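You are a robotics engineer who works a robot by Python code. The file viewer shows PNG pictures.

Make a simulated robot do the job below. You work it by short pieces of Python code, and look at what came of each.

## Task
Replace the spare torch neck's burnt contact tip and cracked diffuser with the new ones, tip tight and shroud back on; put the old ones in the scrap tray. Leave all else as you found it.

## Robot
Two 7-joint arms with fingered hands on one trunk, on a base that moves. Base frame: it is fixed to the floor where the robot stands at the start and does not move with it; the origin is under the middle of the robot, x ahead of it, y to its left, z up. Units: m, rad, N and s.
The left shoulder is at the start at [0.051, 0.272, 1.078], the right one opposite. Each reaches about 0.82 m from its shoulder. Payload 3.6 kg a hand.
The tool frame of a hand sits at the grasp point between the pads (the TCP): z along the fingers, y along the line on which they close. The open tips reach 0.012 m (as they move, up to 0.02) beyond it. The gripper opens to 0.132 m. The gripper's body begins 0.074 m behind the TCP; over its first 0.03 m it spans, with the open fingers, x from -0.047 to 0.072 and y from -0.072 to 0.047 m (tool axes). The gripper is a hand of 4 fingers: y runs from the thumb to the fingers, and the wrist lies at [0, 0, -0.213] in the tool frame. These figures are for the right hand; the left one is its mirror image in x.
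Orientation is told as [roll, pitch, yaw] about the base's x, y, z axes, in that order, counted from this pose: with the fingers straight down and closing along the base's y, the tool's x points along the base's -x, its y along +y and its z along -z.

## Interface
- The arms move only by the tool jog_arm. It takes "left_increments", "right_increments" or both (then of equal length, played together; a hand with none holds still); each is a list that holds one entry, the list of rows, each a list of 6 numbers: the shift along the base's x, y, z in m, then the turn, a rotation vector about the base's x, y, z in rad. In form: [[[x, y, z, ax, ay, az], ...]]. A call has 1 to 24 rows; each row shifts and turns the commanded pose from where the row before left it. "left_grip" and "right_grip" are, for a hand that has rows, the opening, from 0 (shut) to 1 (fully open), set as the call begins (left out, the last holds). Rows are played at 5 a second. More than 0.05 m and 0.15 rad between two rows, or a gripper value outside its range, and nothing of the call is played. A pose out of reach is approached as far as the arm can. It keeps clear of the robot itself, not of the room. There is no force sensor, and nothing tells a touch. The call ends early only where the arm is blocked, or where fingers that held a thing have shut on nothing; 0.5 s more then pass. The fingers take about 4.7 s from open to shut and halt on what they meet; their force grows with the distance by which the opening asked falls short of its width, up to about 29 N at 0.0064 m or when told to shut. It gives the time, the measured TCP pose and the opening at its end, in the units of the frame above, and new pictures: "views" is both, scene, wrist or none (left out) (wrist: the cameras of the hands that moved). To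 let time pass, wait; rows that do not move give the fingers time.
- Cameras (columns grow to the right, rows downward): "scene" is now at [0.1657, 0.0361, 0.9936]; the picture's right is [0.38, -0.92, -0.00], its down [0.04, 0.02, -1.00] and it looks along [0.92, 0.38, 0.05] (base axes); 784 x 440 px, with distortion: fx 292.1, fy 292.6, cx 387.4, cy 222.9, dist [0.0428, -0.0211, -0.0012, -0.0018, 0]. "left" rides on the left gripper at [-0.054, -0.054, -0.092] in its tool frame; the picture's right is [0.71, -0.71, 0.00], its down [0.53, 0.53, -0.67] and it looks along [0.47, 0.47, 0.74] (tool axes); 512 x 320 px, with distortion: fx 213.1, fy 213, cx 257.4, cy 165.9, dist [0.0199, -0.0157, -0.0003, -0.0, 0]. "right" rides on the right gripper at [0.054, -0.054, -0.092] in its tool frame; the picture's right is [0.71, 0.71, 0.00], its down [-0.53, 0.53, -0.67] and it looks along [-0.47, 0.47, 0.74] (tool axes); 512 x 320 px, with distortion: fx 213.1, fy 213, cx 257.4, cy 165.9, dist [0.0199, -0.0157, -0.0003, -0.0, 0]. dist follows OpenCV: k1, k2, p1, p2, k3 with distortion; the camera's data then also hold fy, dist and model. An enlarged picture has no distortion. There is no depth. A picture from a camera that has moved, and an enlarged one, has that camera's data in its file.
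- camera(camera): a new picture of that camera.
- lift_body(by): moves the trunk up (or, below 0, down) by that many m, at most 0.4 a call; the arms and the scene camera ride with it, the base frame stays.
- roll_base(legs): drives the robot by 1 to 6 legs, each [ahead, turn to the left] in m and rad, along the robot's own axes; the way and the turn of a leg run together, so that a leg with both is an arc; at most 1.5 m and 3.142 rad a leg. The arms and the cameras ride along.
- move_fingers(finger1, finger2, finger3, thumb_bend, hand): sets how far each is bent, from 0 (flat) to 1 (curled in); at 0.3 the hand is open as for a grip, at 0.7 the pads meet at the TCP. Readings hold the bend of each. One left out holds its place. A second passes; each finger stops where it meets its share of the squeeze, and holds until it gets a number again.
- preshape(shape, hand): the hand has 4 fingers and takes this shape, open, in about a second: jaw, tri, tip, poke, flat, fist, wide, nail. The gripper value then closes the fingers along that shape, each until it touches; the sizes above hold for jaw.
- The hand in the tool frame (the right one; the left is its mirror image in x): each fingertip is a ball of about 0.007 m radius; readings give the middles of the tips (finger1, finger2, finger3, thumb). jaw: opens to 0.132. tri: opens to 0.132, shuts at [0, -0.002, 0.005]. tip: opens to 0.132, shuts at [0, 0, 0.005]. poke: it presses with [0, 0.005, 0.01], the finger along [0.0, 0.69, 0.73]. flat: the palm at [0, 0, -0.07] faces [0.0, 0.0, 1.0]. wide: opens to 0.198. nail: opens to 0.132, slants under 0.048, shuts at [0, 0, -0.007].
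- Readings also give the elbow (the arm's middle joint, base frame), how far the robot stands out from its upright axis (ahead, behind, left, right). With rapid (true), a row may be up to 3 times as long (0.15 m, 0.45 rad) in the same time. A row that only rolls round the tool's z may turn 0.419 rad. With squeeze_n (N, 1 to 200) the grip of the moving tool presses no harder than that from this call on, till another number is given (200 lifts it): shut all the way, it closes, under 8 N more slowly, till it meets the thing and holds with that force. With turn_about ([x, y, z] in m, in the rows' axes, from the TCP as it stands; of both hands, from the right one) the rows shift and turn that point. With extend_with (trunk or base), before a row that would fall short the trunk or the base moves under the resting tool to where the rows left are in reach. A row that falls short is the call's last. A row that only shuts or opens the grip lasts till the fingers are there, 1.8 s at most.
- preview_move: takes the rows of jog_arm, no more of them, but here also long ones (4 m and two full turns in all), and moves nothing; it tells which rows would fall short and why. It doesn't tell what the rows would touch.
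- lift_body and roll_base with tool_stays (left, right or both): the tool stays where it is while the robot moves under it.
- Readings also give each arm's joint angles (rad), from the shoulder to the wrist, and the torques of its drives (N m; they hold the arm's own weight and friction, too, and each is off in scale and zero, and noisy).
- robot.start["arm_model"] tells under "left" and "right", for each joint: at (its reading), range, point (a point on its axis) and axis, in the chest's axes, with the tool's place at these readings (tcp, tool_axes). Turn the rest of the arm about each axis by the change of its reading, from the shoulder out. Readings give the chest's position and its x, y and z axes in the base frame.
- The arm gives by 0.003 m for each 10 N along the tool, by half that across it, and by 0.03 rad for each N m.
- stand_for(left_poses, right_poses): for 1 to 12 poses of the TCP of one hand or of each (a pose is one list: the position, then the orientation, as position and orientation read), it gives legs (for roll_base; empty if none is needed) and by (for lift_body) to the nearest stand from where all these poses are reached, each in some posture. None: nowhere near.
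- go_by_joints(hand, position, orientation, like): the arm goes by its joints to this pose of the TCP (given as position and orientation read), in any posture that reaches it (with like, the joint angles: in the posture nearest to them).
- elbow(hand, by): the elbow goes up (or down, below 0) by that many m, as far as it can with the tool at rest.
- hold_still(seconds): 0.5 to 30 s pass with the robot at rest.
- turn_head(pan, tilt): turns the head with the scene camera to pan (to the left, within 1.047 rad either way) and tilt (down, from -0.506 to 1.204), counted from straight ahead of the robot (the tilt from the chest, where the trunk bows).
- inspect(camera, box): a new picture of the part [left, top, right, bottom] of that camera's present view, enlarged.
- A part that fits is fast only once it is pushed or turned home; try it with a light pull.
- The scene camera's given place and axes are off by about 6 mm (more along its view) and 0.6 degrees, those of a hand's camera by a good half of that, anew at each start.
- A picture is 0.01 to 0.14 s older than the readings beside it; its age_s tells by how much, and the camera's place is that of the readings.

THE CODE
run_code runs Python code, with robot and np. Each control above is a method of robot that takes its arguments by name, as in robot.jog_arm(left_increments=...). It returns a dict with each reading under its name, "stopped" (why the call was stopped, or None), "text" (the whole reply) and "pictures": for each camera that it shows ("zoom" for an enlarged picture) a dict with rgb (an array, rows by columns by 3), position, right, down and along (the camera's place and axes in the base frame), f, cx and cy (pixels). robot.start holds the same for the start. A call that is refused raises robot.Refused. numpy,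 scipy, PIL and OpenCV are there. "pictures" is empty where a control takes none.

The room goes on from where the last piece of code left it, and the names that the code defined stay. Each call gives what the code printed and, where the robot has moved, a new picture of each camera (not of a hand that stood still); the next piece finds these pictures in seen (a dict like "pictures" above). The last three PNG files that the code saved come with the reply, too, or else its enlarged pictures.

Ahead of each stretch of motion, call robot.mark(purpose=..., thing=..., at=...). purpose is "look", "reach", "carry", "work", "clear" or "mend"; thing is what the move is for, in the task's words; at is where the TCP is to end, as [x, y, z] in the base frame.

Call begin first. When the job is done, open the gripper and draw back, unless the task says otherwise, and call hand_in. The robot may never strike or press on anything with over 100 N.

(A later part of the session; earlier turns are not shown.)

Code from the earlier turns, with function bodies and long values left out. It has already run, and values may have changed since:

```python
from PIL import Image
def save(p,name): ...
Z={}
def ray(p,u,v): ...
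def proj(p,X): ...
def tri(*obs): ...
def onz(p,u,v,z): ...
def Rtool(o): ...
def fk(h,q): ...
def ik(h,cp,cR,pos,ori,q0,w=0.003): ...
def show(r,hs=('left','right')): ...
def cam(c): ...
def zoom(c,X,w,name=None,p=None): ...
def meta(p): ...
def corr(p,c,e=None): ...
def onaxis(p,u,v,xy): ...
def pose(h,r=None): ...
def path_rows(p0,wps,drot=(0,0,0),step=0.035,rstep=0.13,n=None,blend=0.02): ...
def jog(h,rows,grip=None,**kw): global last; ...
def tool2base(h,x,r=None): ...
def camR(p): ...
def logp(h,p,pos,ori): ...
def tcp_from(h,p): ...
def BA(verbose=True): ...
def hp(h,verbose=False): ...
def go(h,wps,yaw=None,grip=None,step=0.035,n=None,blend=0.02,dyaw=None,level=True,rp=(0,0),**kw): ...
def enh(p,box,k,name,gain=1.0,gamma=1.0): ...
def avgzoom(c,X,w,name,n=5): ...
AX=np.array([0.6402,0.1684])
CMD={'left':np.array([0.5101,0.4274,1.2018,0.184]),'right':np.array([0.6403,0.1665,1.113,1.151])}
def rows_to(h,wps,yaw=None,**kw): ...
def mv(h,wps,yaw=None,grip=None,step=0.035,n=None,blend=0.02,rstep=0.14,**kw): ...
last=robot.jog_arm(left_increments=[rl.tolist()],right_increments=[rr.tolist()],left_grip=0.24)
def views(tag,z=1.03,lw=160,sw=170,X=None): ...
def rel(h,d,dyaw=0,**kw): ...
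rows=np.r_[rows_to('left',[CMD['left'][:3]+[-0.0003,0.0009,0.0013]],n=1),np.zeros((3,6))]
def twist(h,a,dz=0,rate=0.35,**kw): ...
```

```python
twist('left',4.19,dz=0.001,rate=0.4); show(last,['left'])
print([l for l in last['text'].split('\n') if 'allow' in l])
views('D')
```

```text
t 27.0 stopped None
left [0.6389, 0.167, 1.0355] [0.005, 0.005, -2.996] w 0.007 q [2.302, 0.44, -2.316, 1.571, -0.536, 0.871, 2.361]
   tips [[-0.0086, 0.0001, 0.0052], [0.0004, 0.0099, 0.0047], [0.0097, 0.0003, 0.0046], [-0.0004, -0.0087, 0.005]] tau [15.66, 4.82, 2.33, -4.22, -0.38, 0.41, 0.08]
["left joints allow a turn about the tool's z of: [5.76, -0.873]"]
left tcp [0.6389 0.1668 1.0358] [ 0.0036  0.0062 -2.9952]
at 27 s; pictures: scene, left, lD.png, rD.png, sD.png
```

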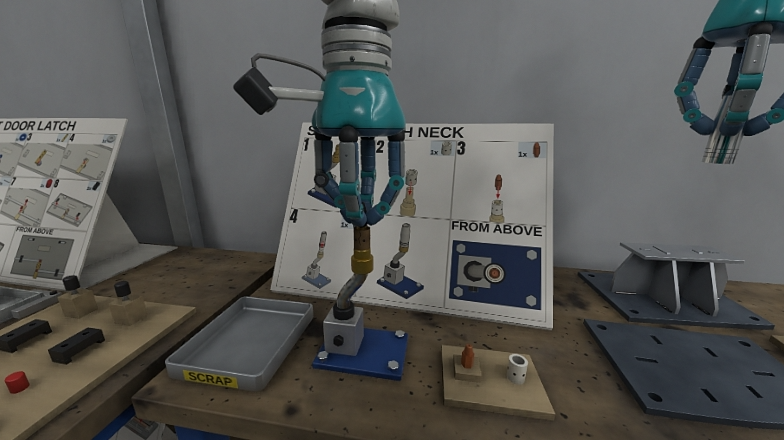

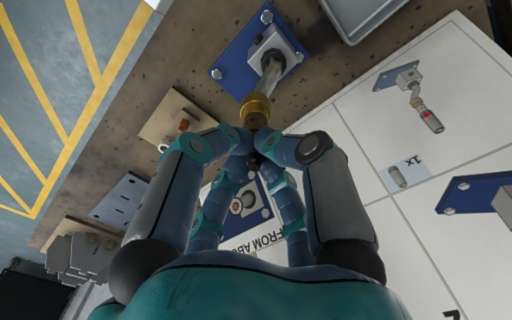

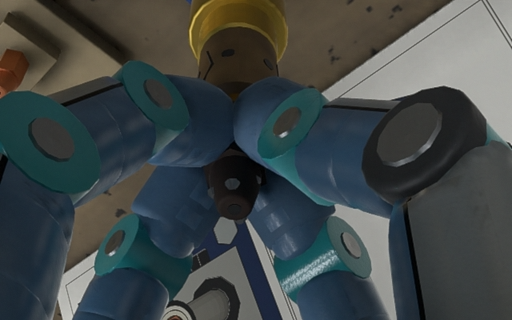

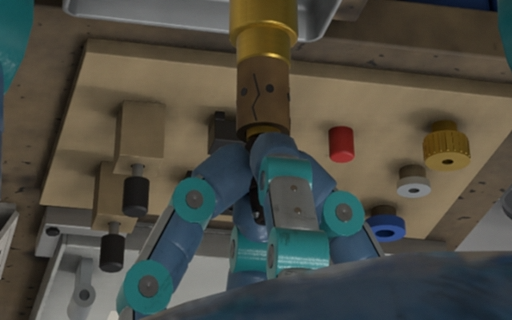

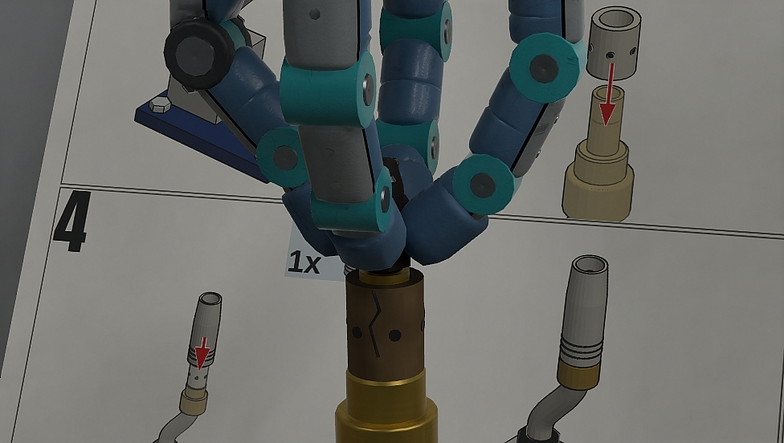

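```python
def rewind(h,a,dz=0,grip=0.17):
    rows=np.r_[np.zeros((2,6)),rows_to(h,[CMD[h][:3]+[0,0,dz]],CMD[h][3]+a,rstep=0.41)]
    return jog(h,rows,grip=grip)
rewind('left',-5.24); show(last,['left'])
views('E',sw=130); enh(Z['sE'],[300,100,460,320],4,'sE.png',gain=3)
```

```text
t 31.7 stopped None
left [0.6404, 0.169, 1.0347] [-0.003, -0.002, -1.953] w 0.0229 q [1.768, 0.644, -1.525, 1.569, -1.3, 1.393, -2.471]
   tips [[-0.0172, 0.0, 0.0043], [-0.0001, 0.0183, 0.0055], [0.0173, -0.0001, 0.0043], [0.0001, -0.0179, 0.0054]] tau [15.96, 3.11, 7.26, -1.35, -0.05, 0.07, 0.18]
left tcp [0.6397 0.1678 1.0357] [-0.0016 -0.0015 -1.956 ]
at 32 s; pictures: scene, left, lE.png, rE.png, sE.png
```

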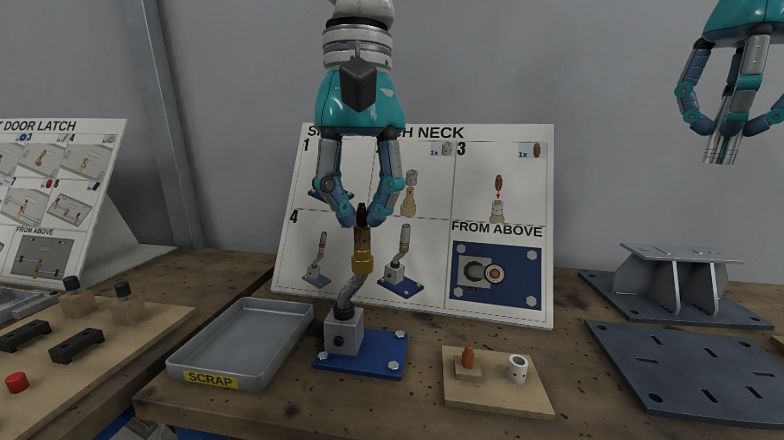

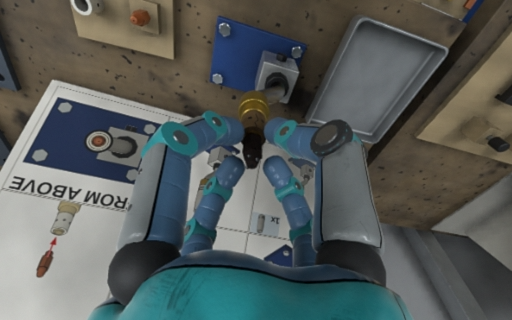

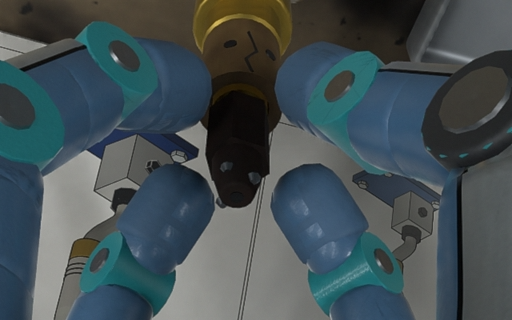

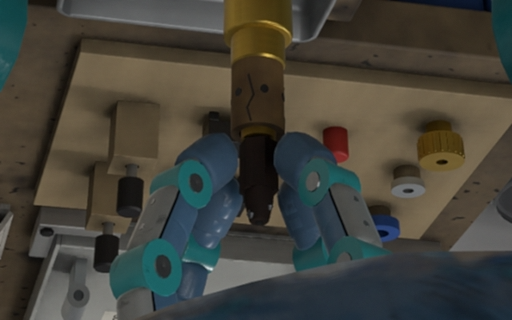

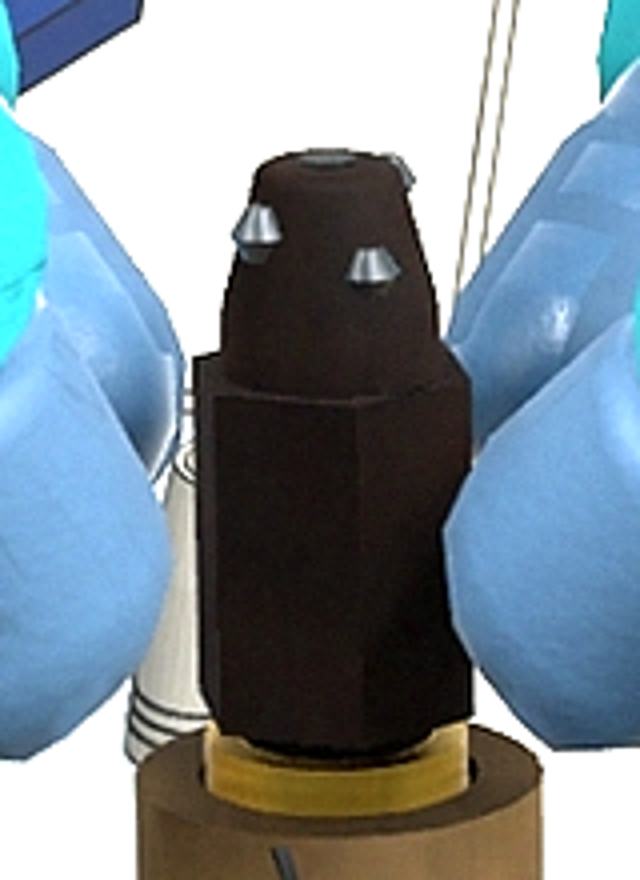

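```python
def close(h,d=(0,0,0),sq=16,k=2):
    rows=np.r_[rows_to(h,[CMD[h][:3]+np.array(d)],n=1),np.zeros((k,6))]
    return jog(h,rows,grip=0.0,squeeze_n=sq)
close('left',(-0.0003,-0.001,0),sq=12); show(last,['left'])
twist('left',5.5,dz=0.0025,rate=0.4); show(last,['left'])
views('F',sw=130)
```

```text
t 32.8 stopped None
left [0.6393, 0.1657, 1.036] [-0.003, 0.0, -1.951] w 0.007 q [1.77, 0.641, -1.525, 1.571, -1.299, 1.393, -2.464]
   tips [[-0.0099, -0.0002, 0.0064], [0.0002, 0.0109, 0.0051], [0.0107, -0.0002, 0.0052], [0.0002, -0.01, 0.0047]] tau [16.17, 3.65, 7.21, -1.28, -0.28, 0.15, 0.15]
t 37.3 stopped None
left [0.6382, 0.1682, 1.0377] [0.0, -0.001, -2.738] w 0.0067 q [2.323, 0.422, -2.344, 1.562, -0.485, 0.873, 2.587]
   tips [[-0.0089, 0.0006, 0.0048], [0.0002, 0.0109, 0.0051], [0.0105, -0.0001, 0.0052], [0.0002, -0.01, 0.0047]] tau [18.0, 5.59, 3.6, -4.9, -0.12, -0.13, 0.05]
left tcp [0.6397 0.1666 1.0372] [ 0.0006  0.0004 -2.7359]
at 37 s; pictures: scene, left, lF.png, rF.png, sF.png
```

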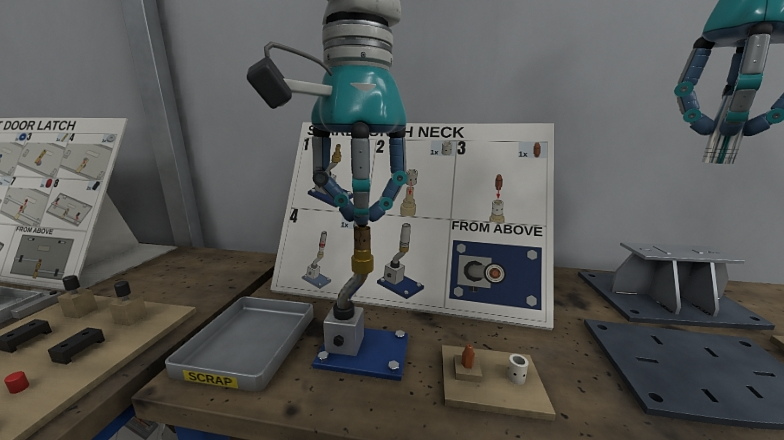

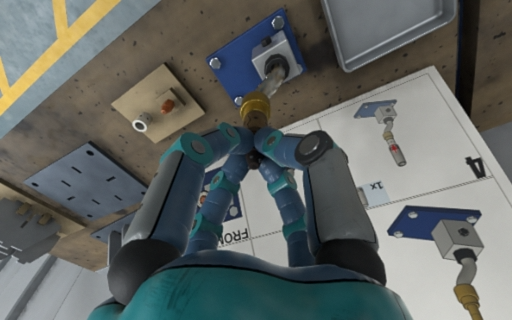

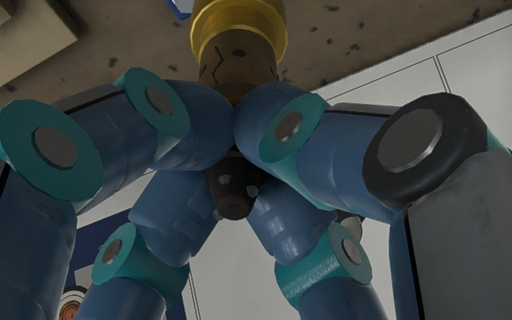

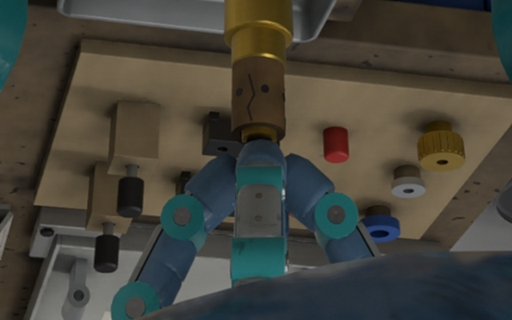

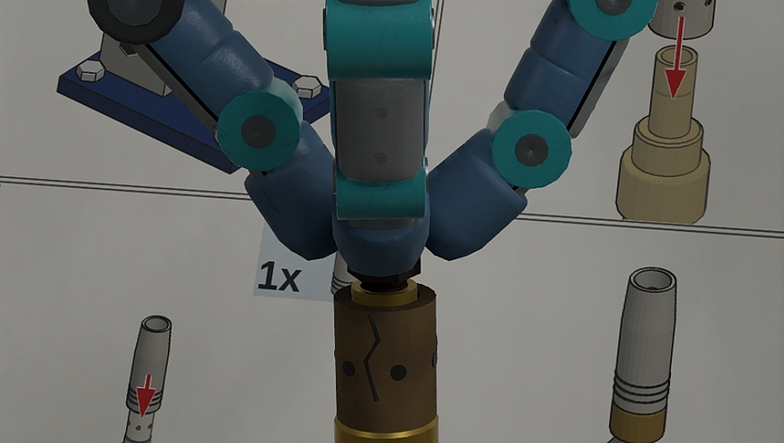

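```python
rewind('left',-5.76,dz=-0.0012); show(last,['left'])
z=zoom('scene',[*AX,1.03],130,'sG0'); 
close('left',sq=12); show(last,['left'])
twist('left',5.24,dz=0.0025,rate=0.4); show(last,['left'])
hp('left',1); zoom('left',[*AX,1.03],160,'lG'); zoom('scene',[*AX,1.03],130,'sG'); enh(z,[300,100,460,320],4,'a.png',gain=3)
```

```text
t 42.9 stopped None
left [0.6384, 0.1662, 1.0393] [-0.002, 0.0, -2.213] w 0.0224 q [1.759, 0.641, -1.503, 1.571, -1.312, 1.41, -2.719]
   tips [[-0.0176, 0.0002, 0.0067], [-0.0007, 0.0181, 0.0055], [0.0181, -0.0001, 0.0052], [-0.0002, -0.0182, 0.0048]] tau [15.64, 3.12, 7.18, -1.28, -0.06, 0.11, 0.1]
t 44.8 stopped None
left [0.6379, 0.1655, 1.0372] [-0.002, 0.0, -2.213] w 0.0083 q [1.758, 0.639, -1.504, 1.571, -1.312, 1.41, -2.719]
   tips [[-0.0096, -0.0002, 0.0042], [0.001, 0.0099, 0.005], [0.0108, 0.0001, 0.005], [0.0011, -0.0101, 0.0052]] tau [16.92, 3.39, 8.07, -1.22, 0.06, 0.1, 0.08]
t 48.3 stopped None
left [0.6393, 0.1674, 1.0368] [0.004, 0.001, 3.022] w 0.0089 q [2.248, 0.494, -2.217, 1.569, -0.661, 0.93, 2.183]
   tips [[-0.0096, -0.0002, 0.0042], [0.0003, 0.0095, 0.0047], [0.0108, 0.0001, 0.005], [0.0007, -0.0098, 0.0039]] tau [16.16, 4.3, 5.81, -3.07, 0.14, 0.56, 0.05]
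left tcp [0.6382 0.1668 1.0372] [0.0054 0.0018 3.0228]
at 48 s; pictures: scene, left, lG.png, sG.png, a.png
```

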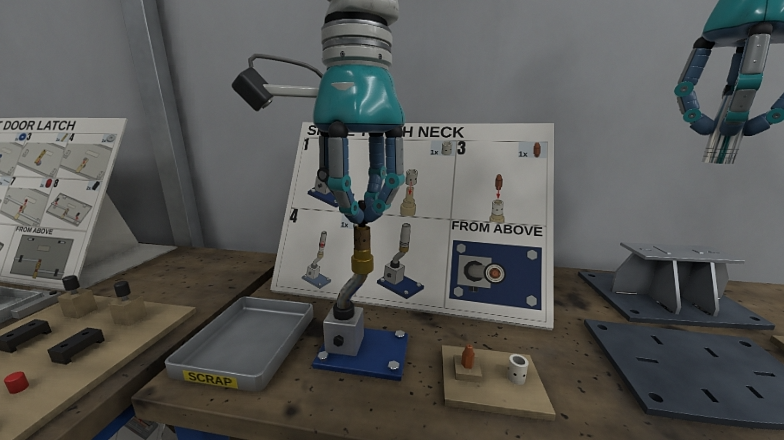

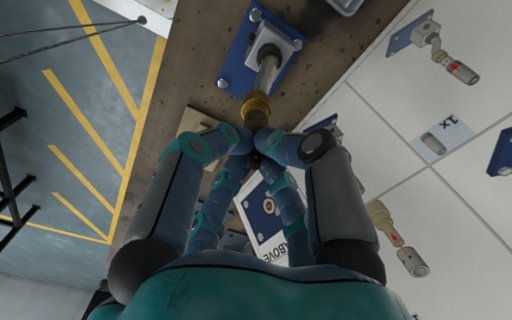

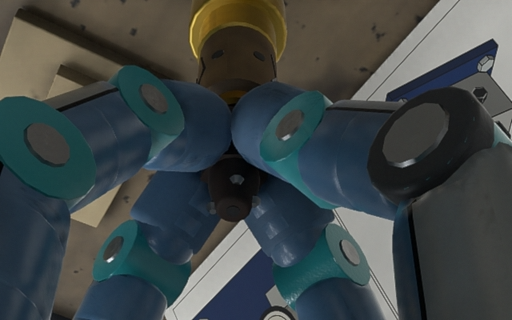

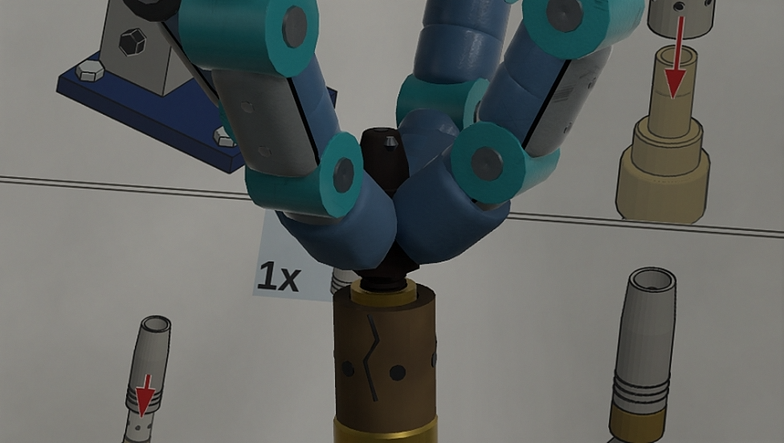

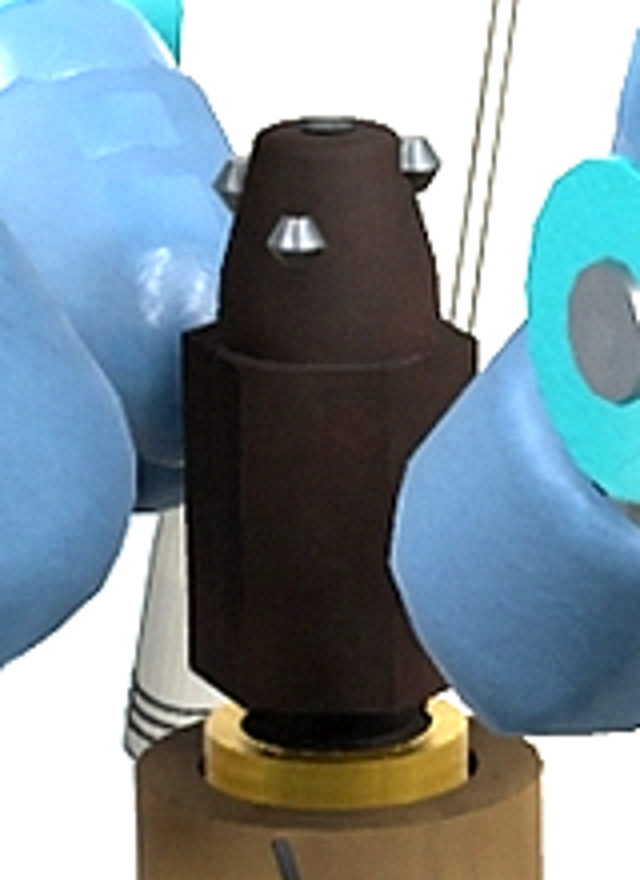

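```python
rel('left',[0,0,0.006],n=3); show(last,['left'])
views('H',sw=130)
```

```text
t 49.4 stopped None
left [0.6393, 0.1676, 1.039] [0.0, -0.003, 3.023] w 0.0087 q [2.251, 0.492, -2.217, 1.569, -0.661, 0.937, 2.183]
   tips [[-0.0096, -0.0002, 0.0042], [0.0003, 0.0095, 0.0047], [0.0108, 0.0001, 0.005], [0.0007, -0.0098, 0.0039]] tau [21.22, 5.36, 7.37, -4.79, 0.26, 0.32, 0.14]
left tcp [0.6387 0.1677 1.0383] [ 0.0008 -0.0038  3.0216]
at 49 s; pictures: scene, lH.png, rH.png, sH.png
```

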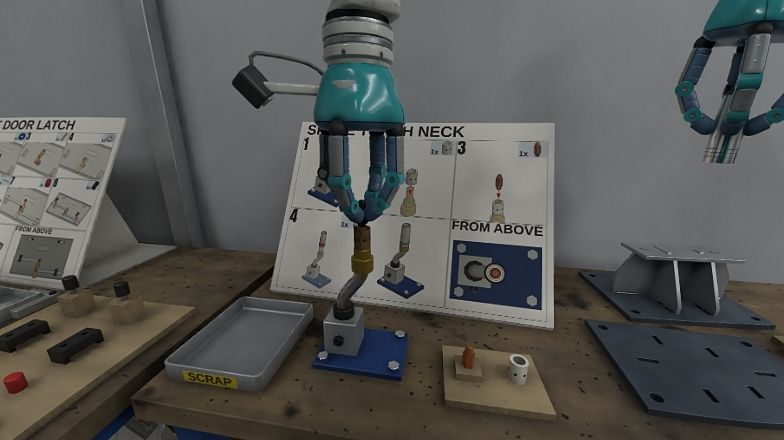

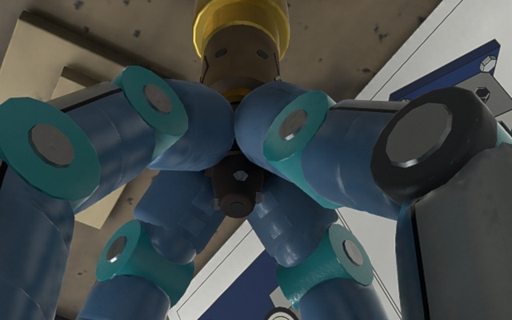

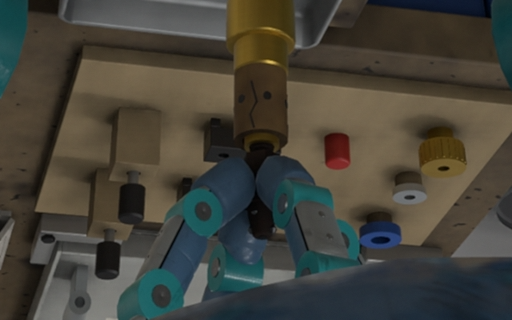

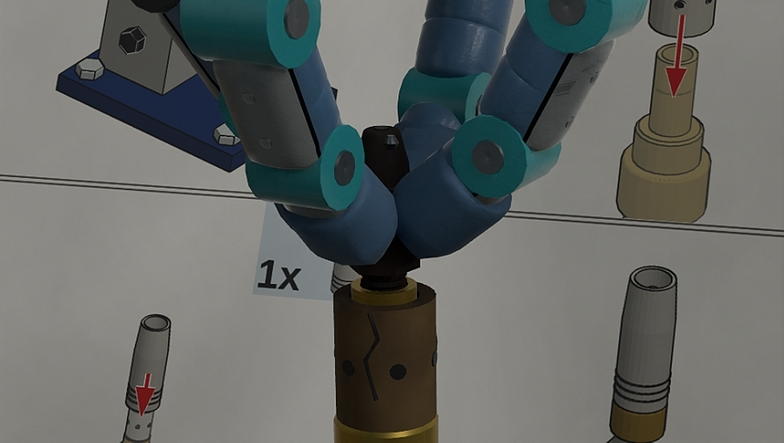

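```python
twist('left',0.785,dz=-0.0015,rate=0.25); show(last,['left'])
views('I',sw=130); enh(Z['sI'],[300,200,470,320],5,'rI.png',gain=4)
```

```text
t 50.9 stopped None
left [0.6395, 0.1671, 1.0394] [-0.004, -0.004, -2.477] w 0.0082 q [2.344, 0.405, -2.37, 1.56, -0.436, 0.867, 2.812]
   tips [[-0.0096, -0.0002, 0.0042], [0.001, 0.009, 0.0051], [0.0108, 0.0001, 0.005], [0.0007, -0.0098, 0.0039]] tau [21.31, 6.4, 4.95, -6.91, 0.06, 0.67, 0.12]
left tcp [0.6383 0.1664 1.0392] [-0.0035 -0.0034 -2.4785]
at 51 s; pictures: scene, left, lI.png, sI.png, rI.png
```

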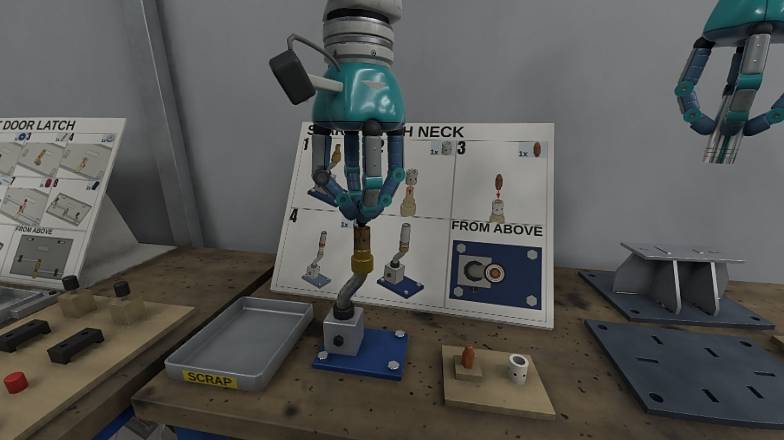

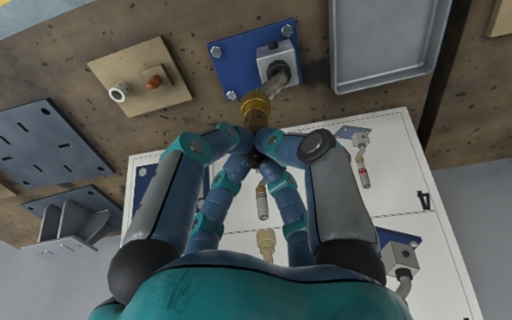

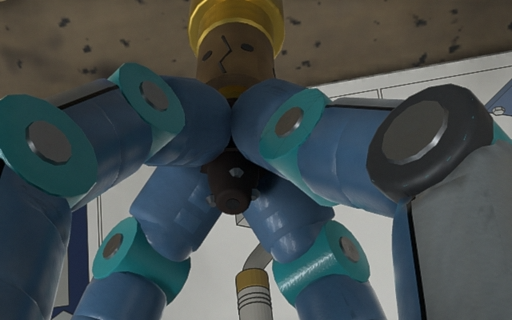

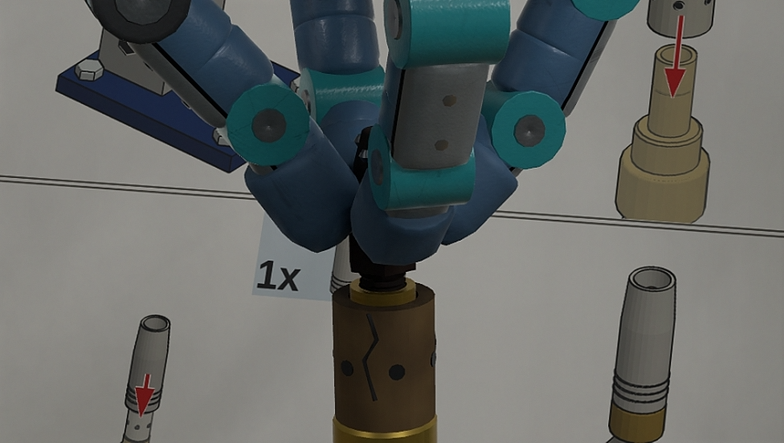

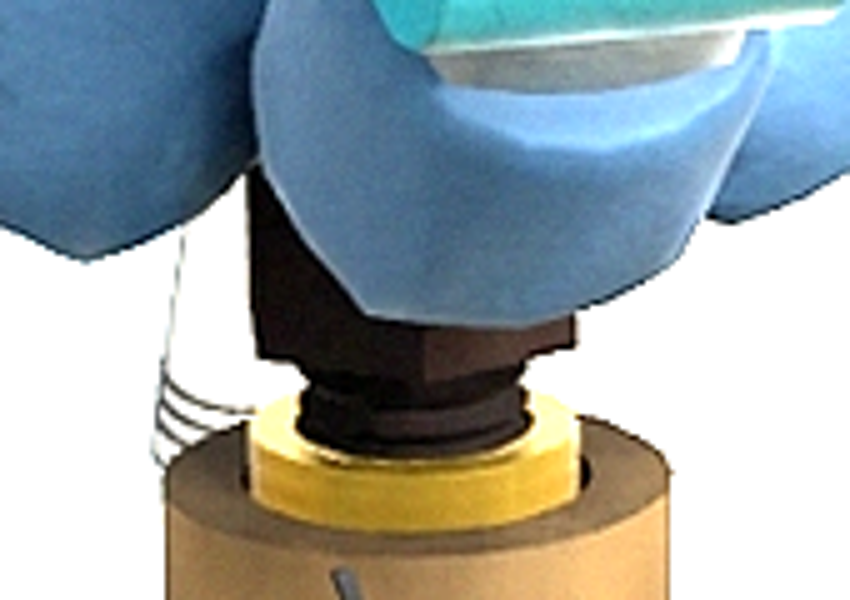

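```python
h='left'
rows=np.r_[rows_to(h,[CMD[h][:3]+[0,0,-0.005]],n=2),rows_to(h,[CMD[h][:3]],CMD[h][3]-5.76,rstep=0.41)]
jog(h,rows,grip=0.17); show(last,['left']); print(CMD)
z=zoom('scene',[*AX,1.03],130,'sJ')
ims=[]
for n in ('sE','sG0','sH','sJ'):
    enh(Z[n],[320,110,450,320],3,'t.png',gain=3); ims.append(np.array(Image.open('t.png')))
Image.fromarray(np.hstack(ims)).save('t.png')
```

```text
t 55.0 stopped None
left [0.6389, 0.1685, 1.0398] [0.0, 0.0, -1.954] w 0.023 q [1.766, 0.648, -1.506, 1.576, -1.306, 1.408, -2.461]
   tips [[-0.0178, -0.0006, 0.0039], [-0.0006, 0.0178, 0.0055], [0.0172, -0.0001, 0.0052], [-0.001, -0.0178, 0.0052]] tau [16.43, 3.15, 7.11, -1.55, -0.04, 0.19, 0.17]
{'left': array([ 0.6392,  0.1677,  1.0396, -1.953 ]), 'right': array([ 0.772, -0.177,  1.125,  1.151])}
at 55 s; pictures: scene, left, sJ.png, t.png
```

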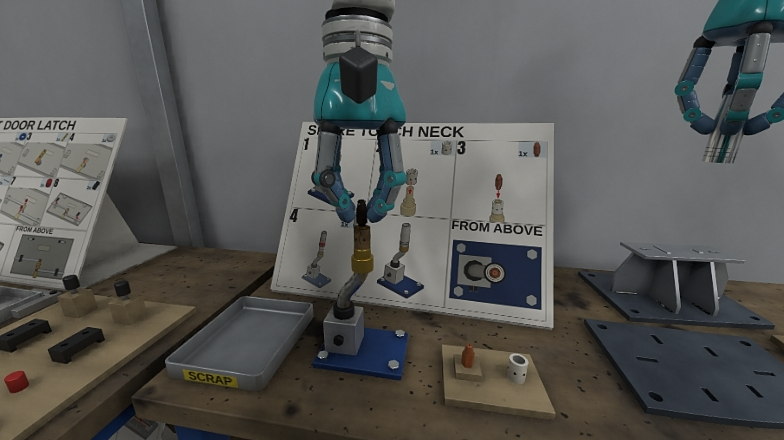

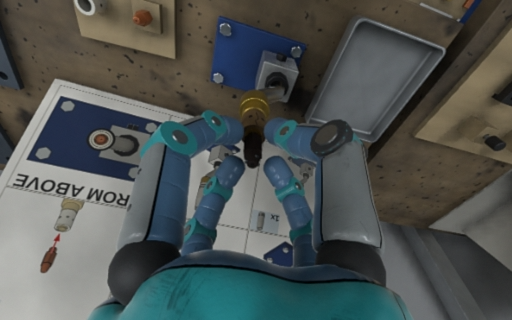

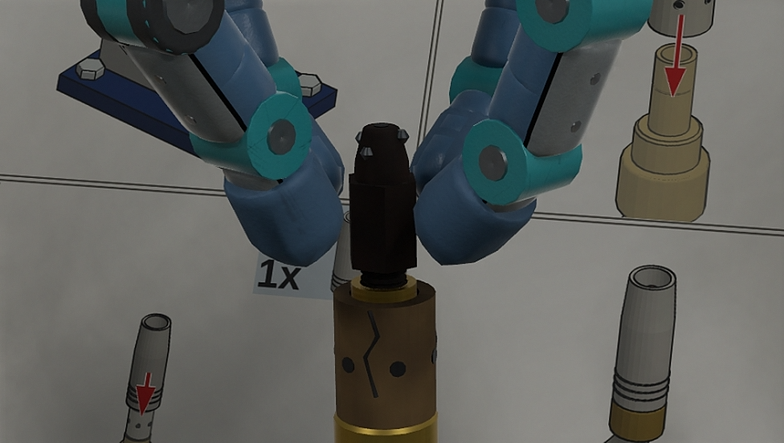

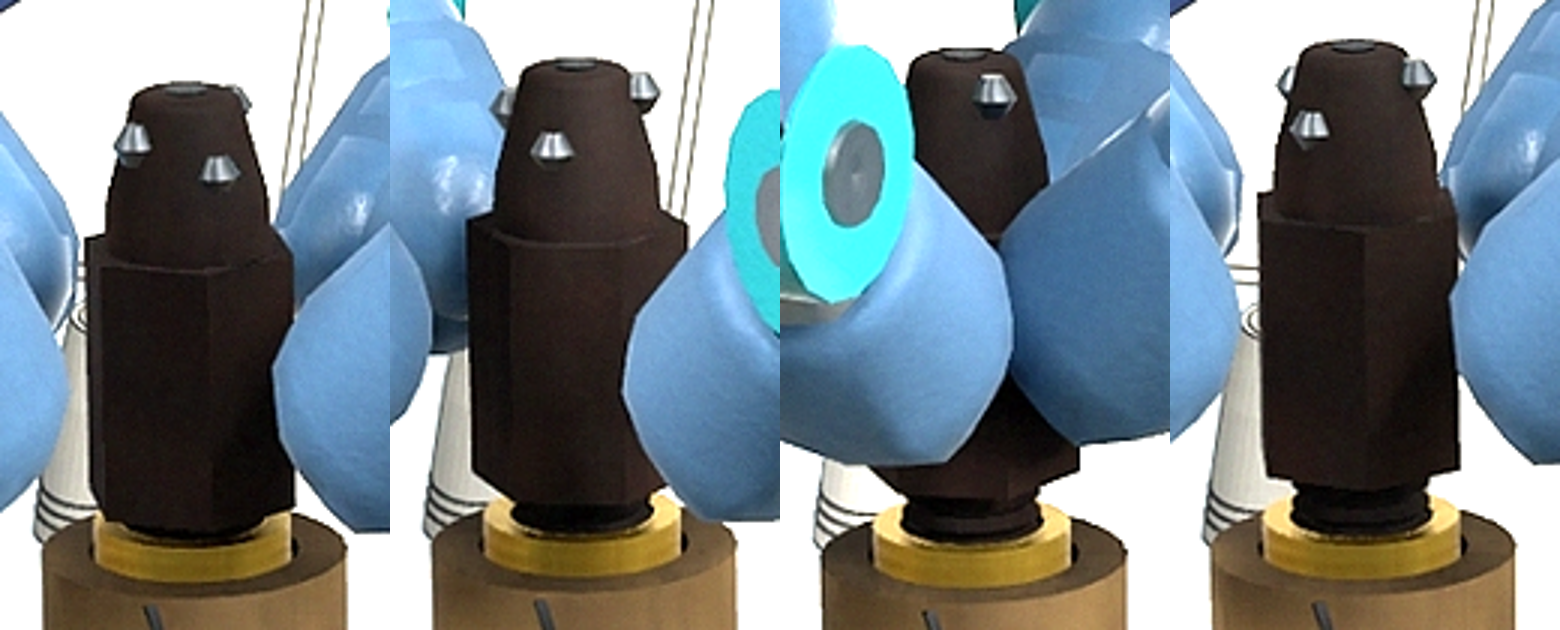

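```python
close('left',(0,0,-0.001),sq=12); show(last,['left'])
twist('left',5.76,dz=0.003,rate=0.4); show(last,['left'])
views('K',sw=130); enh(Z['sK'],[300,200,470,320],5,'rK.png',gain=4)
```

```text
t 57.1 stopped None
left [0.6383, 0.1685, 1.0384] [0.001, 0.001, -1.949] w 0.0063 q [1.765, 0.648, -1.51, 1.576, -1.307, 1.407, -2.457]
   tips [[-0.0099, 0.0006, 0.0055], [0.0, 0.0115, 0.0043], [0.0098, 0.0001, 0.0046], [-0.0006, -0.0086, 0.0054]] tau [16.19, 3.34, 7.49, -0.66, 0.19, 0.3, 0.05]
t 60.8 stopped None
left [0.6395, 0.1677, 1.0389] [-0.003, 0.001, -2.473] w 0.0062 q [2.339, 0.41, -2.365, 1.559, -0.45, 0.869, 2.824]
   tips [[-0.0099, 0.0006, 0.0055], [0.0, 0.0115, 0.0043], [0.01, 0.0002, 0.0061], [-0.0006, -0.0086, 0.0054]] tau [16.04, 4.22, 4.75, -4.48, 0.32, 0.03, 0.15]
left tcp [0.6391 0.1674 1.0393] [-0.0017  0.0002 -2.4732]
at 61 s; pictures: scene, left, lK.png, sK.png, rK.png
```

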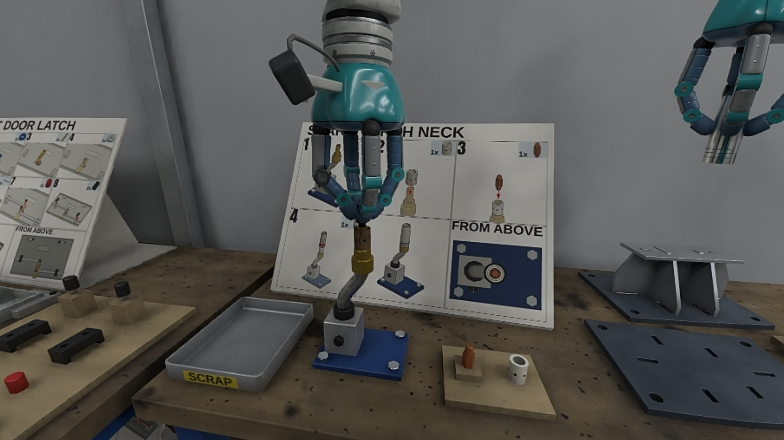

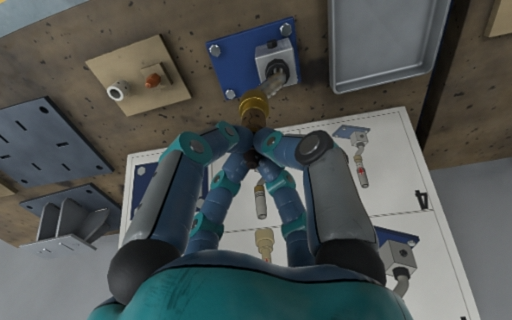

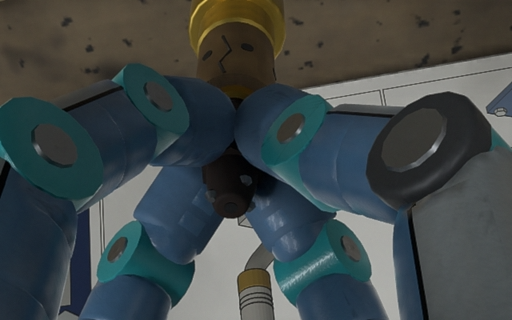

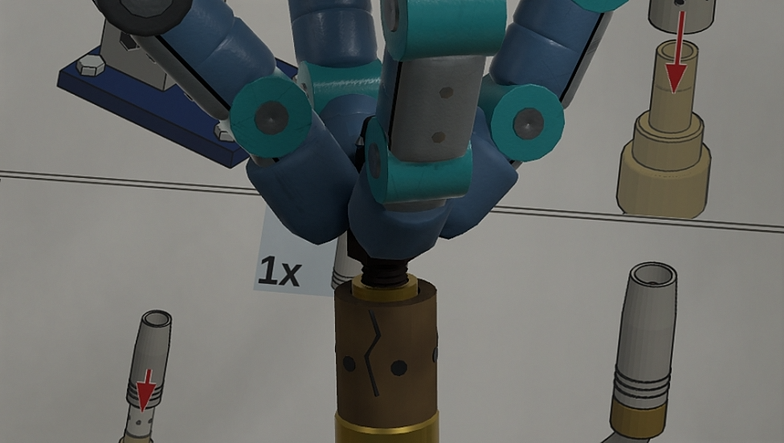

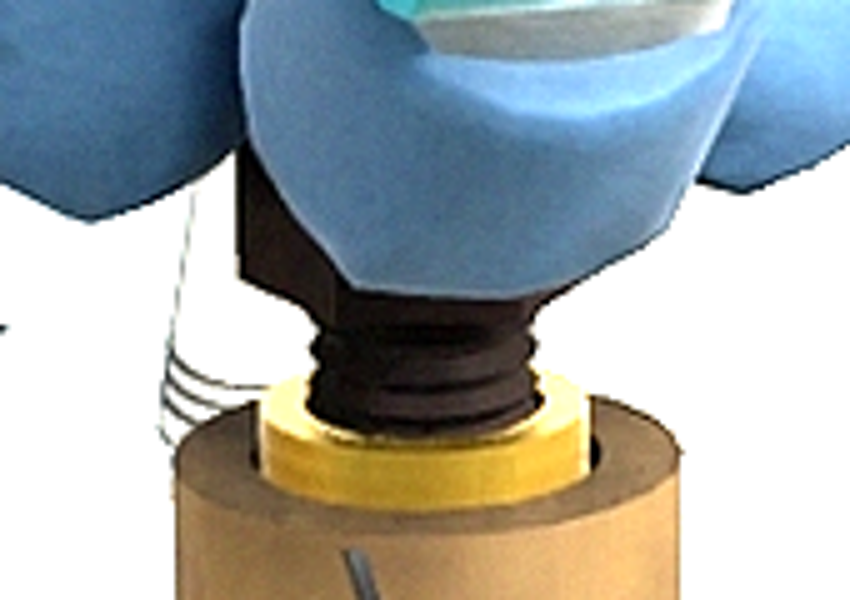

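```python
rel('left',[0,0,0.003],n=2); show(last,['left'])
views('L',sw=130); enh(Z['sL'],[300,200,470,320],5,'rL.png',gain=4)
```

```text
t 61.7 stopped None
left [0.6395, 0.1677, 1.0393] [-0.004, -0.001, -2.473] w 0.0061 q [2.339, 0.41, -2.365, 1.559, -0.45, 0.873, 2.824]
   tips [[-0.0099, 0.0006, 0.0055], [-0.0006, 0.0111, 0.0055], [0.01, 0.0002, 0.0061], [-0.0006, -0.0086, 0.0054]] tau [19.17, 5.53, 5.54, -5.24, 0.25, 0.21, 0.13]
left tcp [0.6399 0.169  1.0403] [-0.003  -0.0015 -2.4737]
at 62 s; pictures: scene, lL.png, sL.png, rL.png
```

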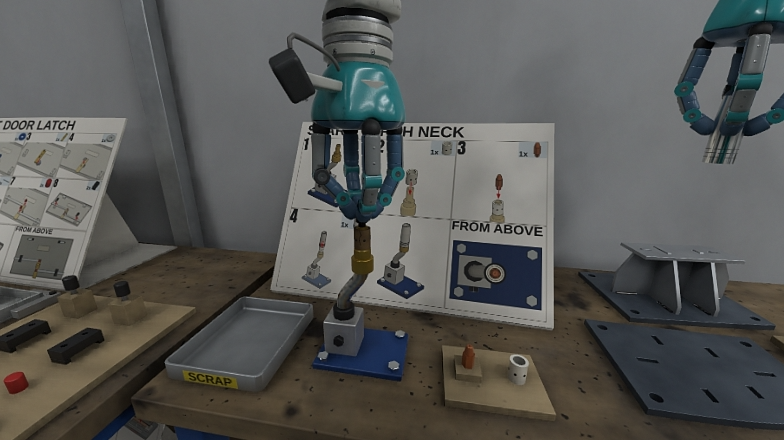

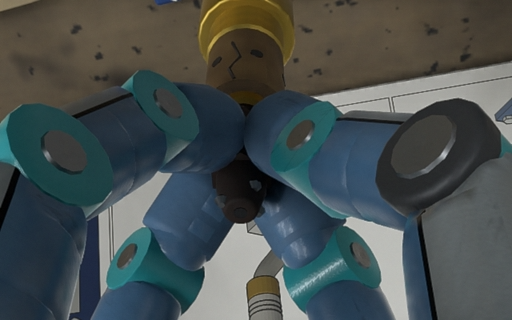

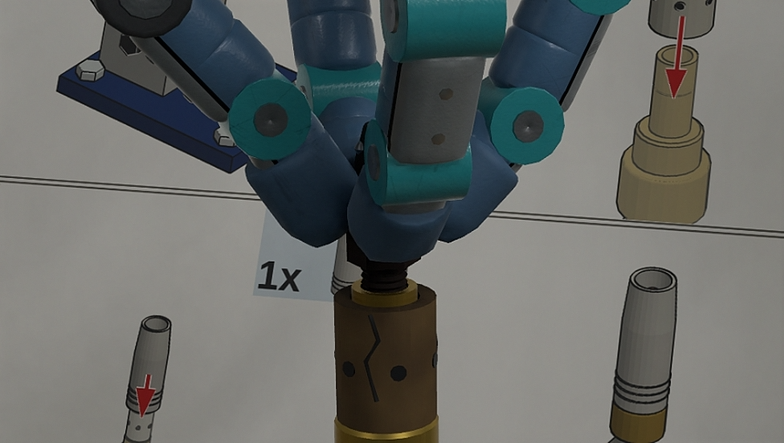

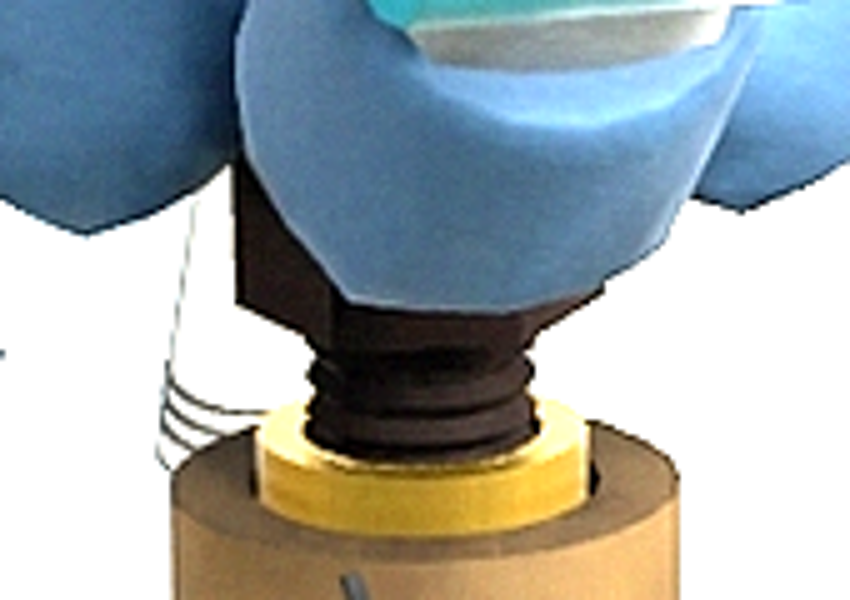

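```python
rows=np.r_[rows_to(h,[CMD[h][:3]+[0,-0.0004,-0.0052]],n=2),rows_to(h,[CMD[h][:3]],CMD[h][3]-5.76,rstep=0.41)]
jog(h,rows,grip=0.18); show(last,['left']); print(CMD)
z=zoom('scene',[*AX,1.03],130,'sM0')
close('left',sq=12); show(last,['left'])
twist('left',4.71,dz=0.005,rate=0.4); show(last,['left'])
hp('left',1); zoom('scene',[*AX,1.03],130,'sM'); enh(Z['sM'],[300,200,470,320],5,'rM.png',gain=4)
```

```text
t 65.8 stopped None
left [0.6379, 0.1675, 1.038] [0.0, 0.0, -1.954] w 0.0234 q [1.752, 0.646, -1.499, 1.581, -1.319, 1.41, -2.457]
   tips [[-0.0182, -0.0001, 0.005], [0.0, 0.0185, 0.0063], [0.0191, 0.0001, 0.0047], [0.0005, -0.0187, 0.005]] tau [16.2, 3.63, 7.3, -0.77, 0.0, 0.12, 0.18]
{'left': array([ 0.6392,  0.1673,  1.0394, -1.953 ]), 'right': array([ 0.772, -0.177,  1.125,  1.151])}
t 67.7 stopped None
left [0.6382, 0.1675, 1.0376] [-0.001, -0.001, -1.952] w 0.0062 q [1.752, 0.644, -1.499, 1.58, -1.319, 1.41, -2.454]
   tips [[-0.0093, -0.0005, 0.0054], [-0.0004, 0.0107, 0.0056], [0.0102, -0.0009, 0.0063], [0.0001, -0.0077, 0.0038]] tau [16.8, 3.03, 7.76, -1.44, -0.03, 0.04, 0.07]
t 71.0 stopped None
left [0.6386, 0.1654, 1.0452] [0.001, 0.0, 2.764] w 0.0062 q [2.208, 0.531, -2.136, 1.564, -0.747, 0.991, 1.981]
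   tips [[-0.0093, -0.0005, 0.0054], [-0.0004, 0.0107, 0.0056], [0.0102, -0.0009, 0.0063], [0.0002, -0.0089, 0.0036]] tau [15.14, 3.64, 4.42, -3.44, -0.08, 0.24, 0.01]
left tcp [0.6377 0.1655 1.0442] [ 0.002  -0.0016  2.7638]
at 71 s; pictures: scene, left, sM0.png, sM.png, rM.png
```

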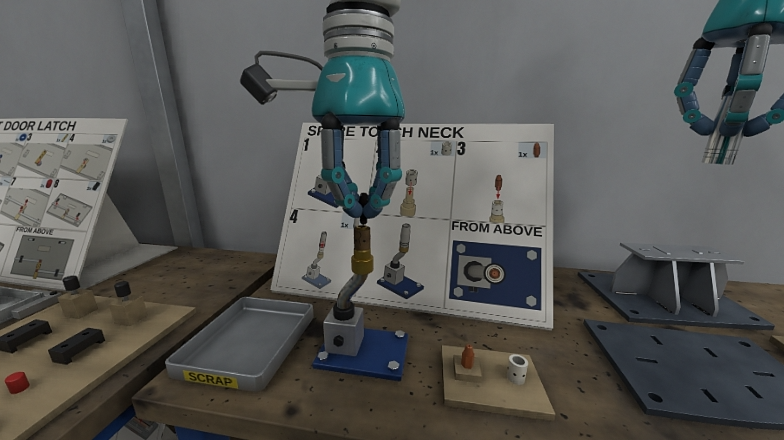

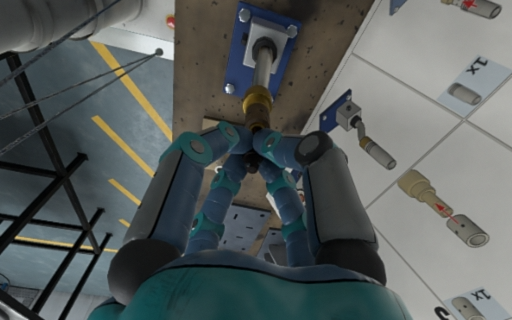

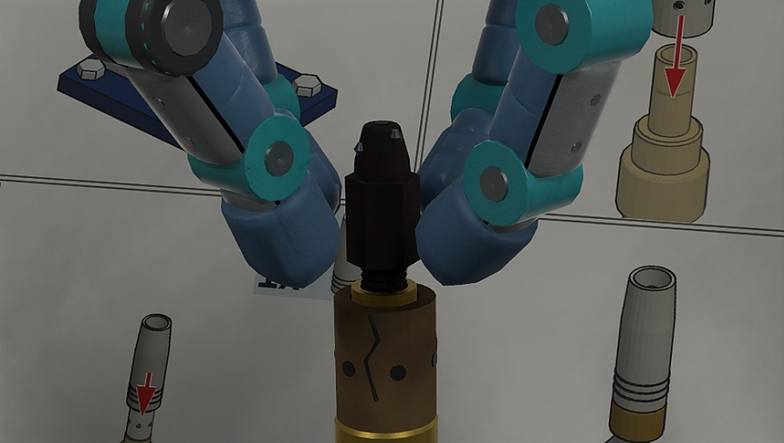

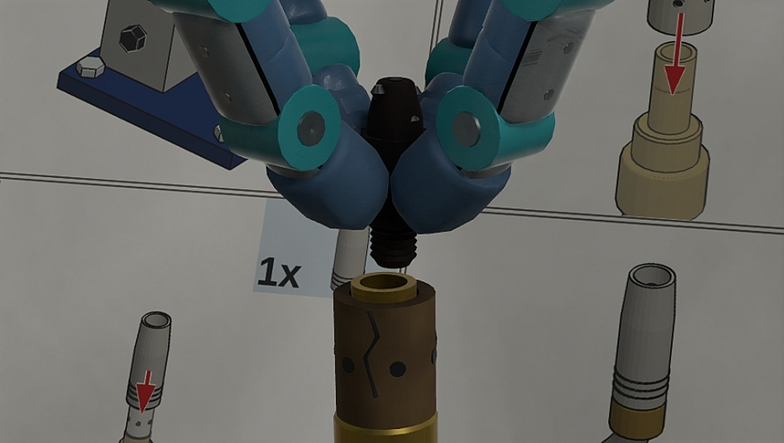

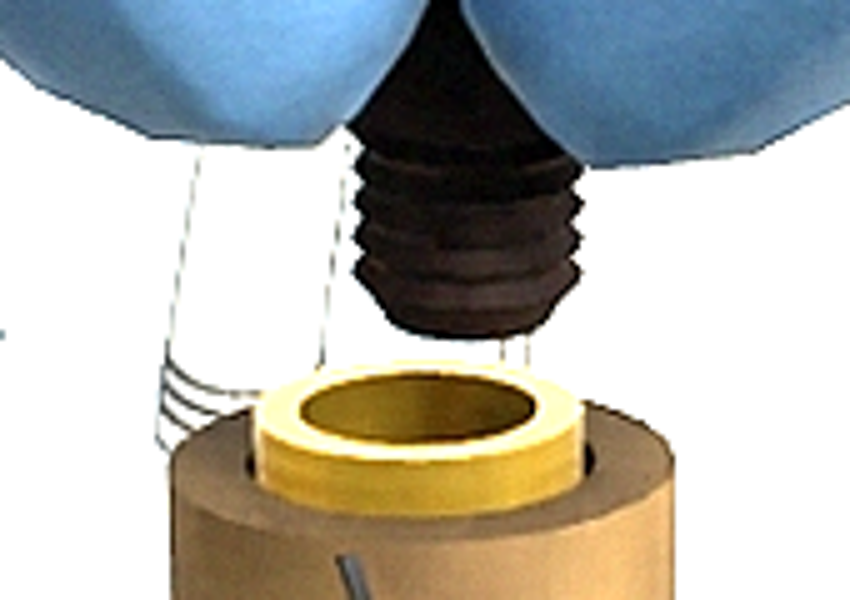

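```python
robot.mark(purpose='carry',thing='burnt contact tip',at=[0.595,0.312,0.886])
mv('left',[[0.636,0.175,1.065],[0.595,0.312,1.04],[0.595,0.312,0.886]],blend=0.06,step=0.035); show(last,['left'])
hp('left',1); zoom('scene',[0.6,0.312,0.875],200,'sN');
```

```text
t 73.5 stopped None
left [0.5927, 0.3111, 0.8864] [0.003, -0.002, 2.763] w 0.0062 q [1.815, 0.82, -2.194, 1.798, -1.311, 0.764, 2.096]
   tips [[-0.0093, -0.0005, 0.0054], [-0.0004, 0.0107, 0.0056], [0.0102, -0.0009, 0.0063], [0.0002, -0.0089, 0.0036]] tau [14.25, 2.76, 5.47, -1.54, -0.13, 0.0, 0.02]
left tcp [0.5934 0.3089 0.8856] [ 0.0014 -0.0011  2.7611]
at 74 s; pictures: scene, left, sN.png
```

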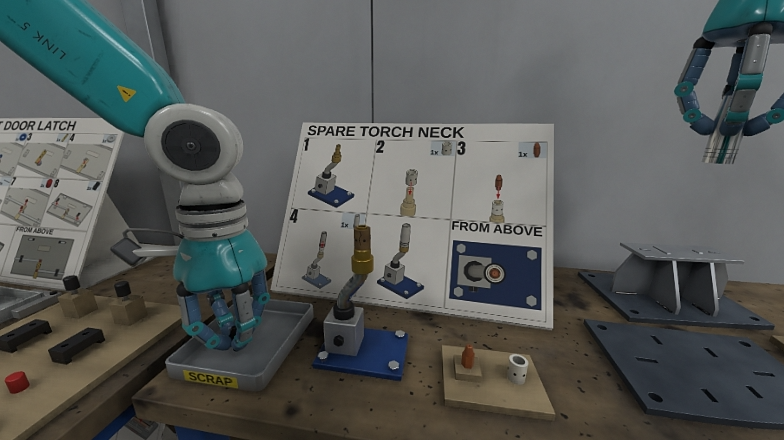

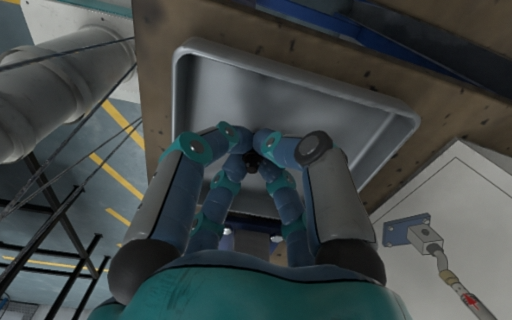

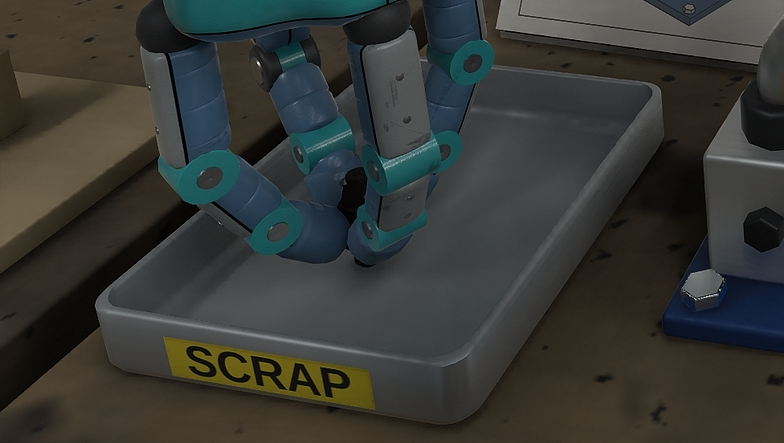

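```python
zoom('scene',[*AX,1.02],130,'sO0'); zoom('right',[*AX,1.02],80,'rO0')
rel('left',[0,0,-0.004],n=1)
robot.mark(purpose='clear',thing='burnt contact tip',at=list(CMD['left'][:3]))
jog('left',np.zeros((1,6)),grip=0.25); show(last,['left'])
robot.mark(purpose='reach',thing='cracked diffuser',at=[0.6392,0.1675,1.014])
mv('left',[[0.595,0.312,1.06],[0.6392,0.1675,1.075],[0.6392,0.1675,1.045]],blend=0.05,step=0.035)
mv('left',[[0.6392,0.1675,1.015]],step=0.014); show(last,['left'])
views('O',z=1.01)
```

```text
t 75.7 stopped None
left [0.5943, 0.3088, 0.8827] [0.003, -0.002, 2.763] w 0.0323 q [1.808, 0.812, -2.196, 1.792, -1.314, 0.757, 2.1]
   tips [[-0.0239, -0.0006, 0.006], [-0.0008, 0.0229, 0.0047], [0.0225, 0.0005, 0.0055], [-0.0001, -0.0232, 0.0053]] tau [15.51, 2.84, 5.13, -1.17, -0.07, 0.15, 0.11]
t 79.7 stopped None
left [0.6387, 0.1674, 1.0142] [0.003, -0.002, 2.763] w 0.0327 q [2.04, 0.574, -1.969, 1.58, -0.984, 1.052, 2.119]
   tips [[-0.0239, -0.0006, 0.006], [-0.0008, 0.0229, 0.0047], [0.0225, 0.0005, 0.0055], [-0.0001, -0.0232, 0.0053]] tau [15.69, 3.4, 5.4, -2.34, -0.11, 0.14, 0.12]
left tcp [0.6376 0.1664 1.015 ] [ 0.0022 -0.0028  2.762 ]
at 80 s; pictures: scene, left, lO.png, rO.png, sO.png
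```

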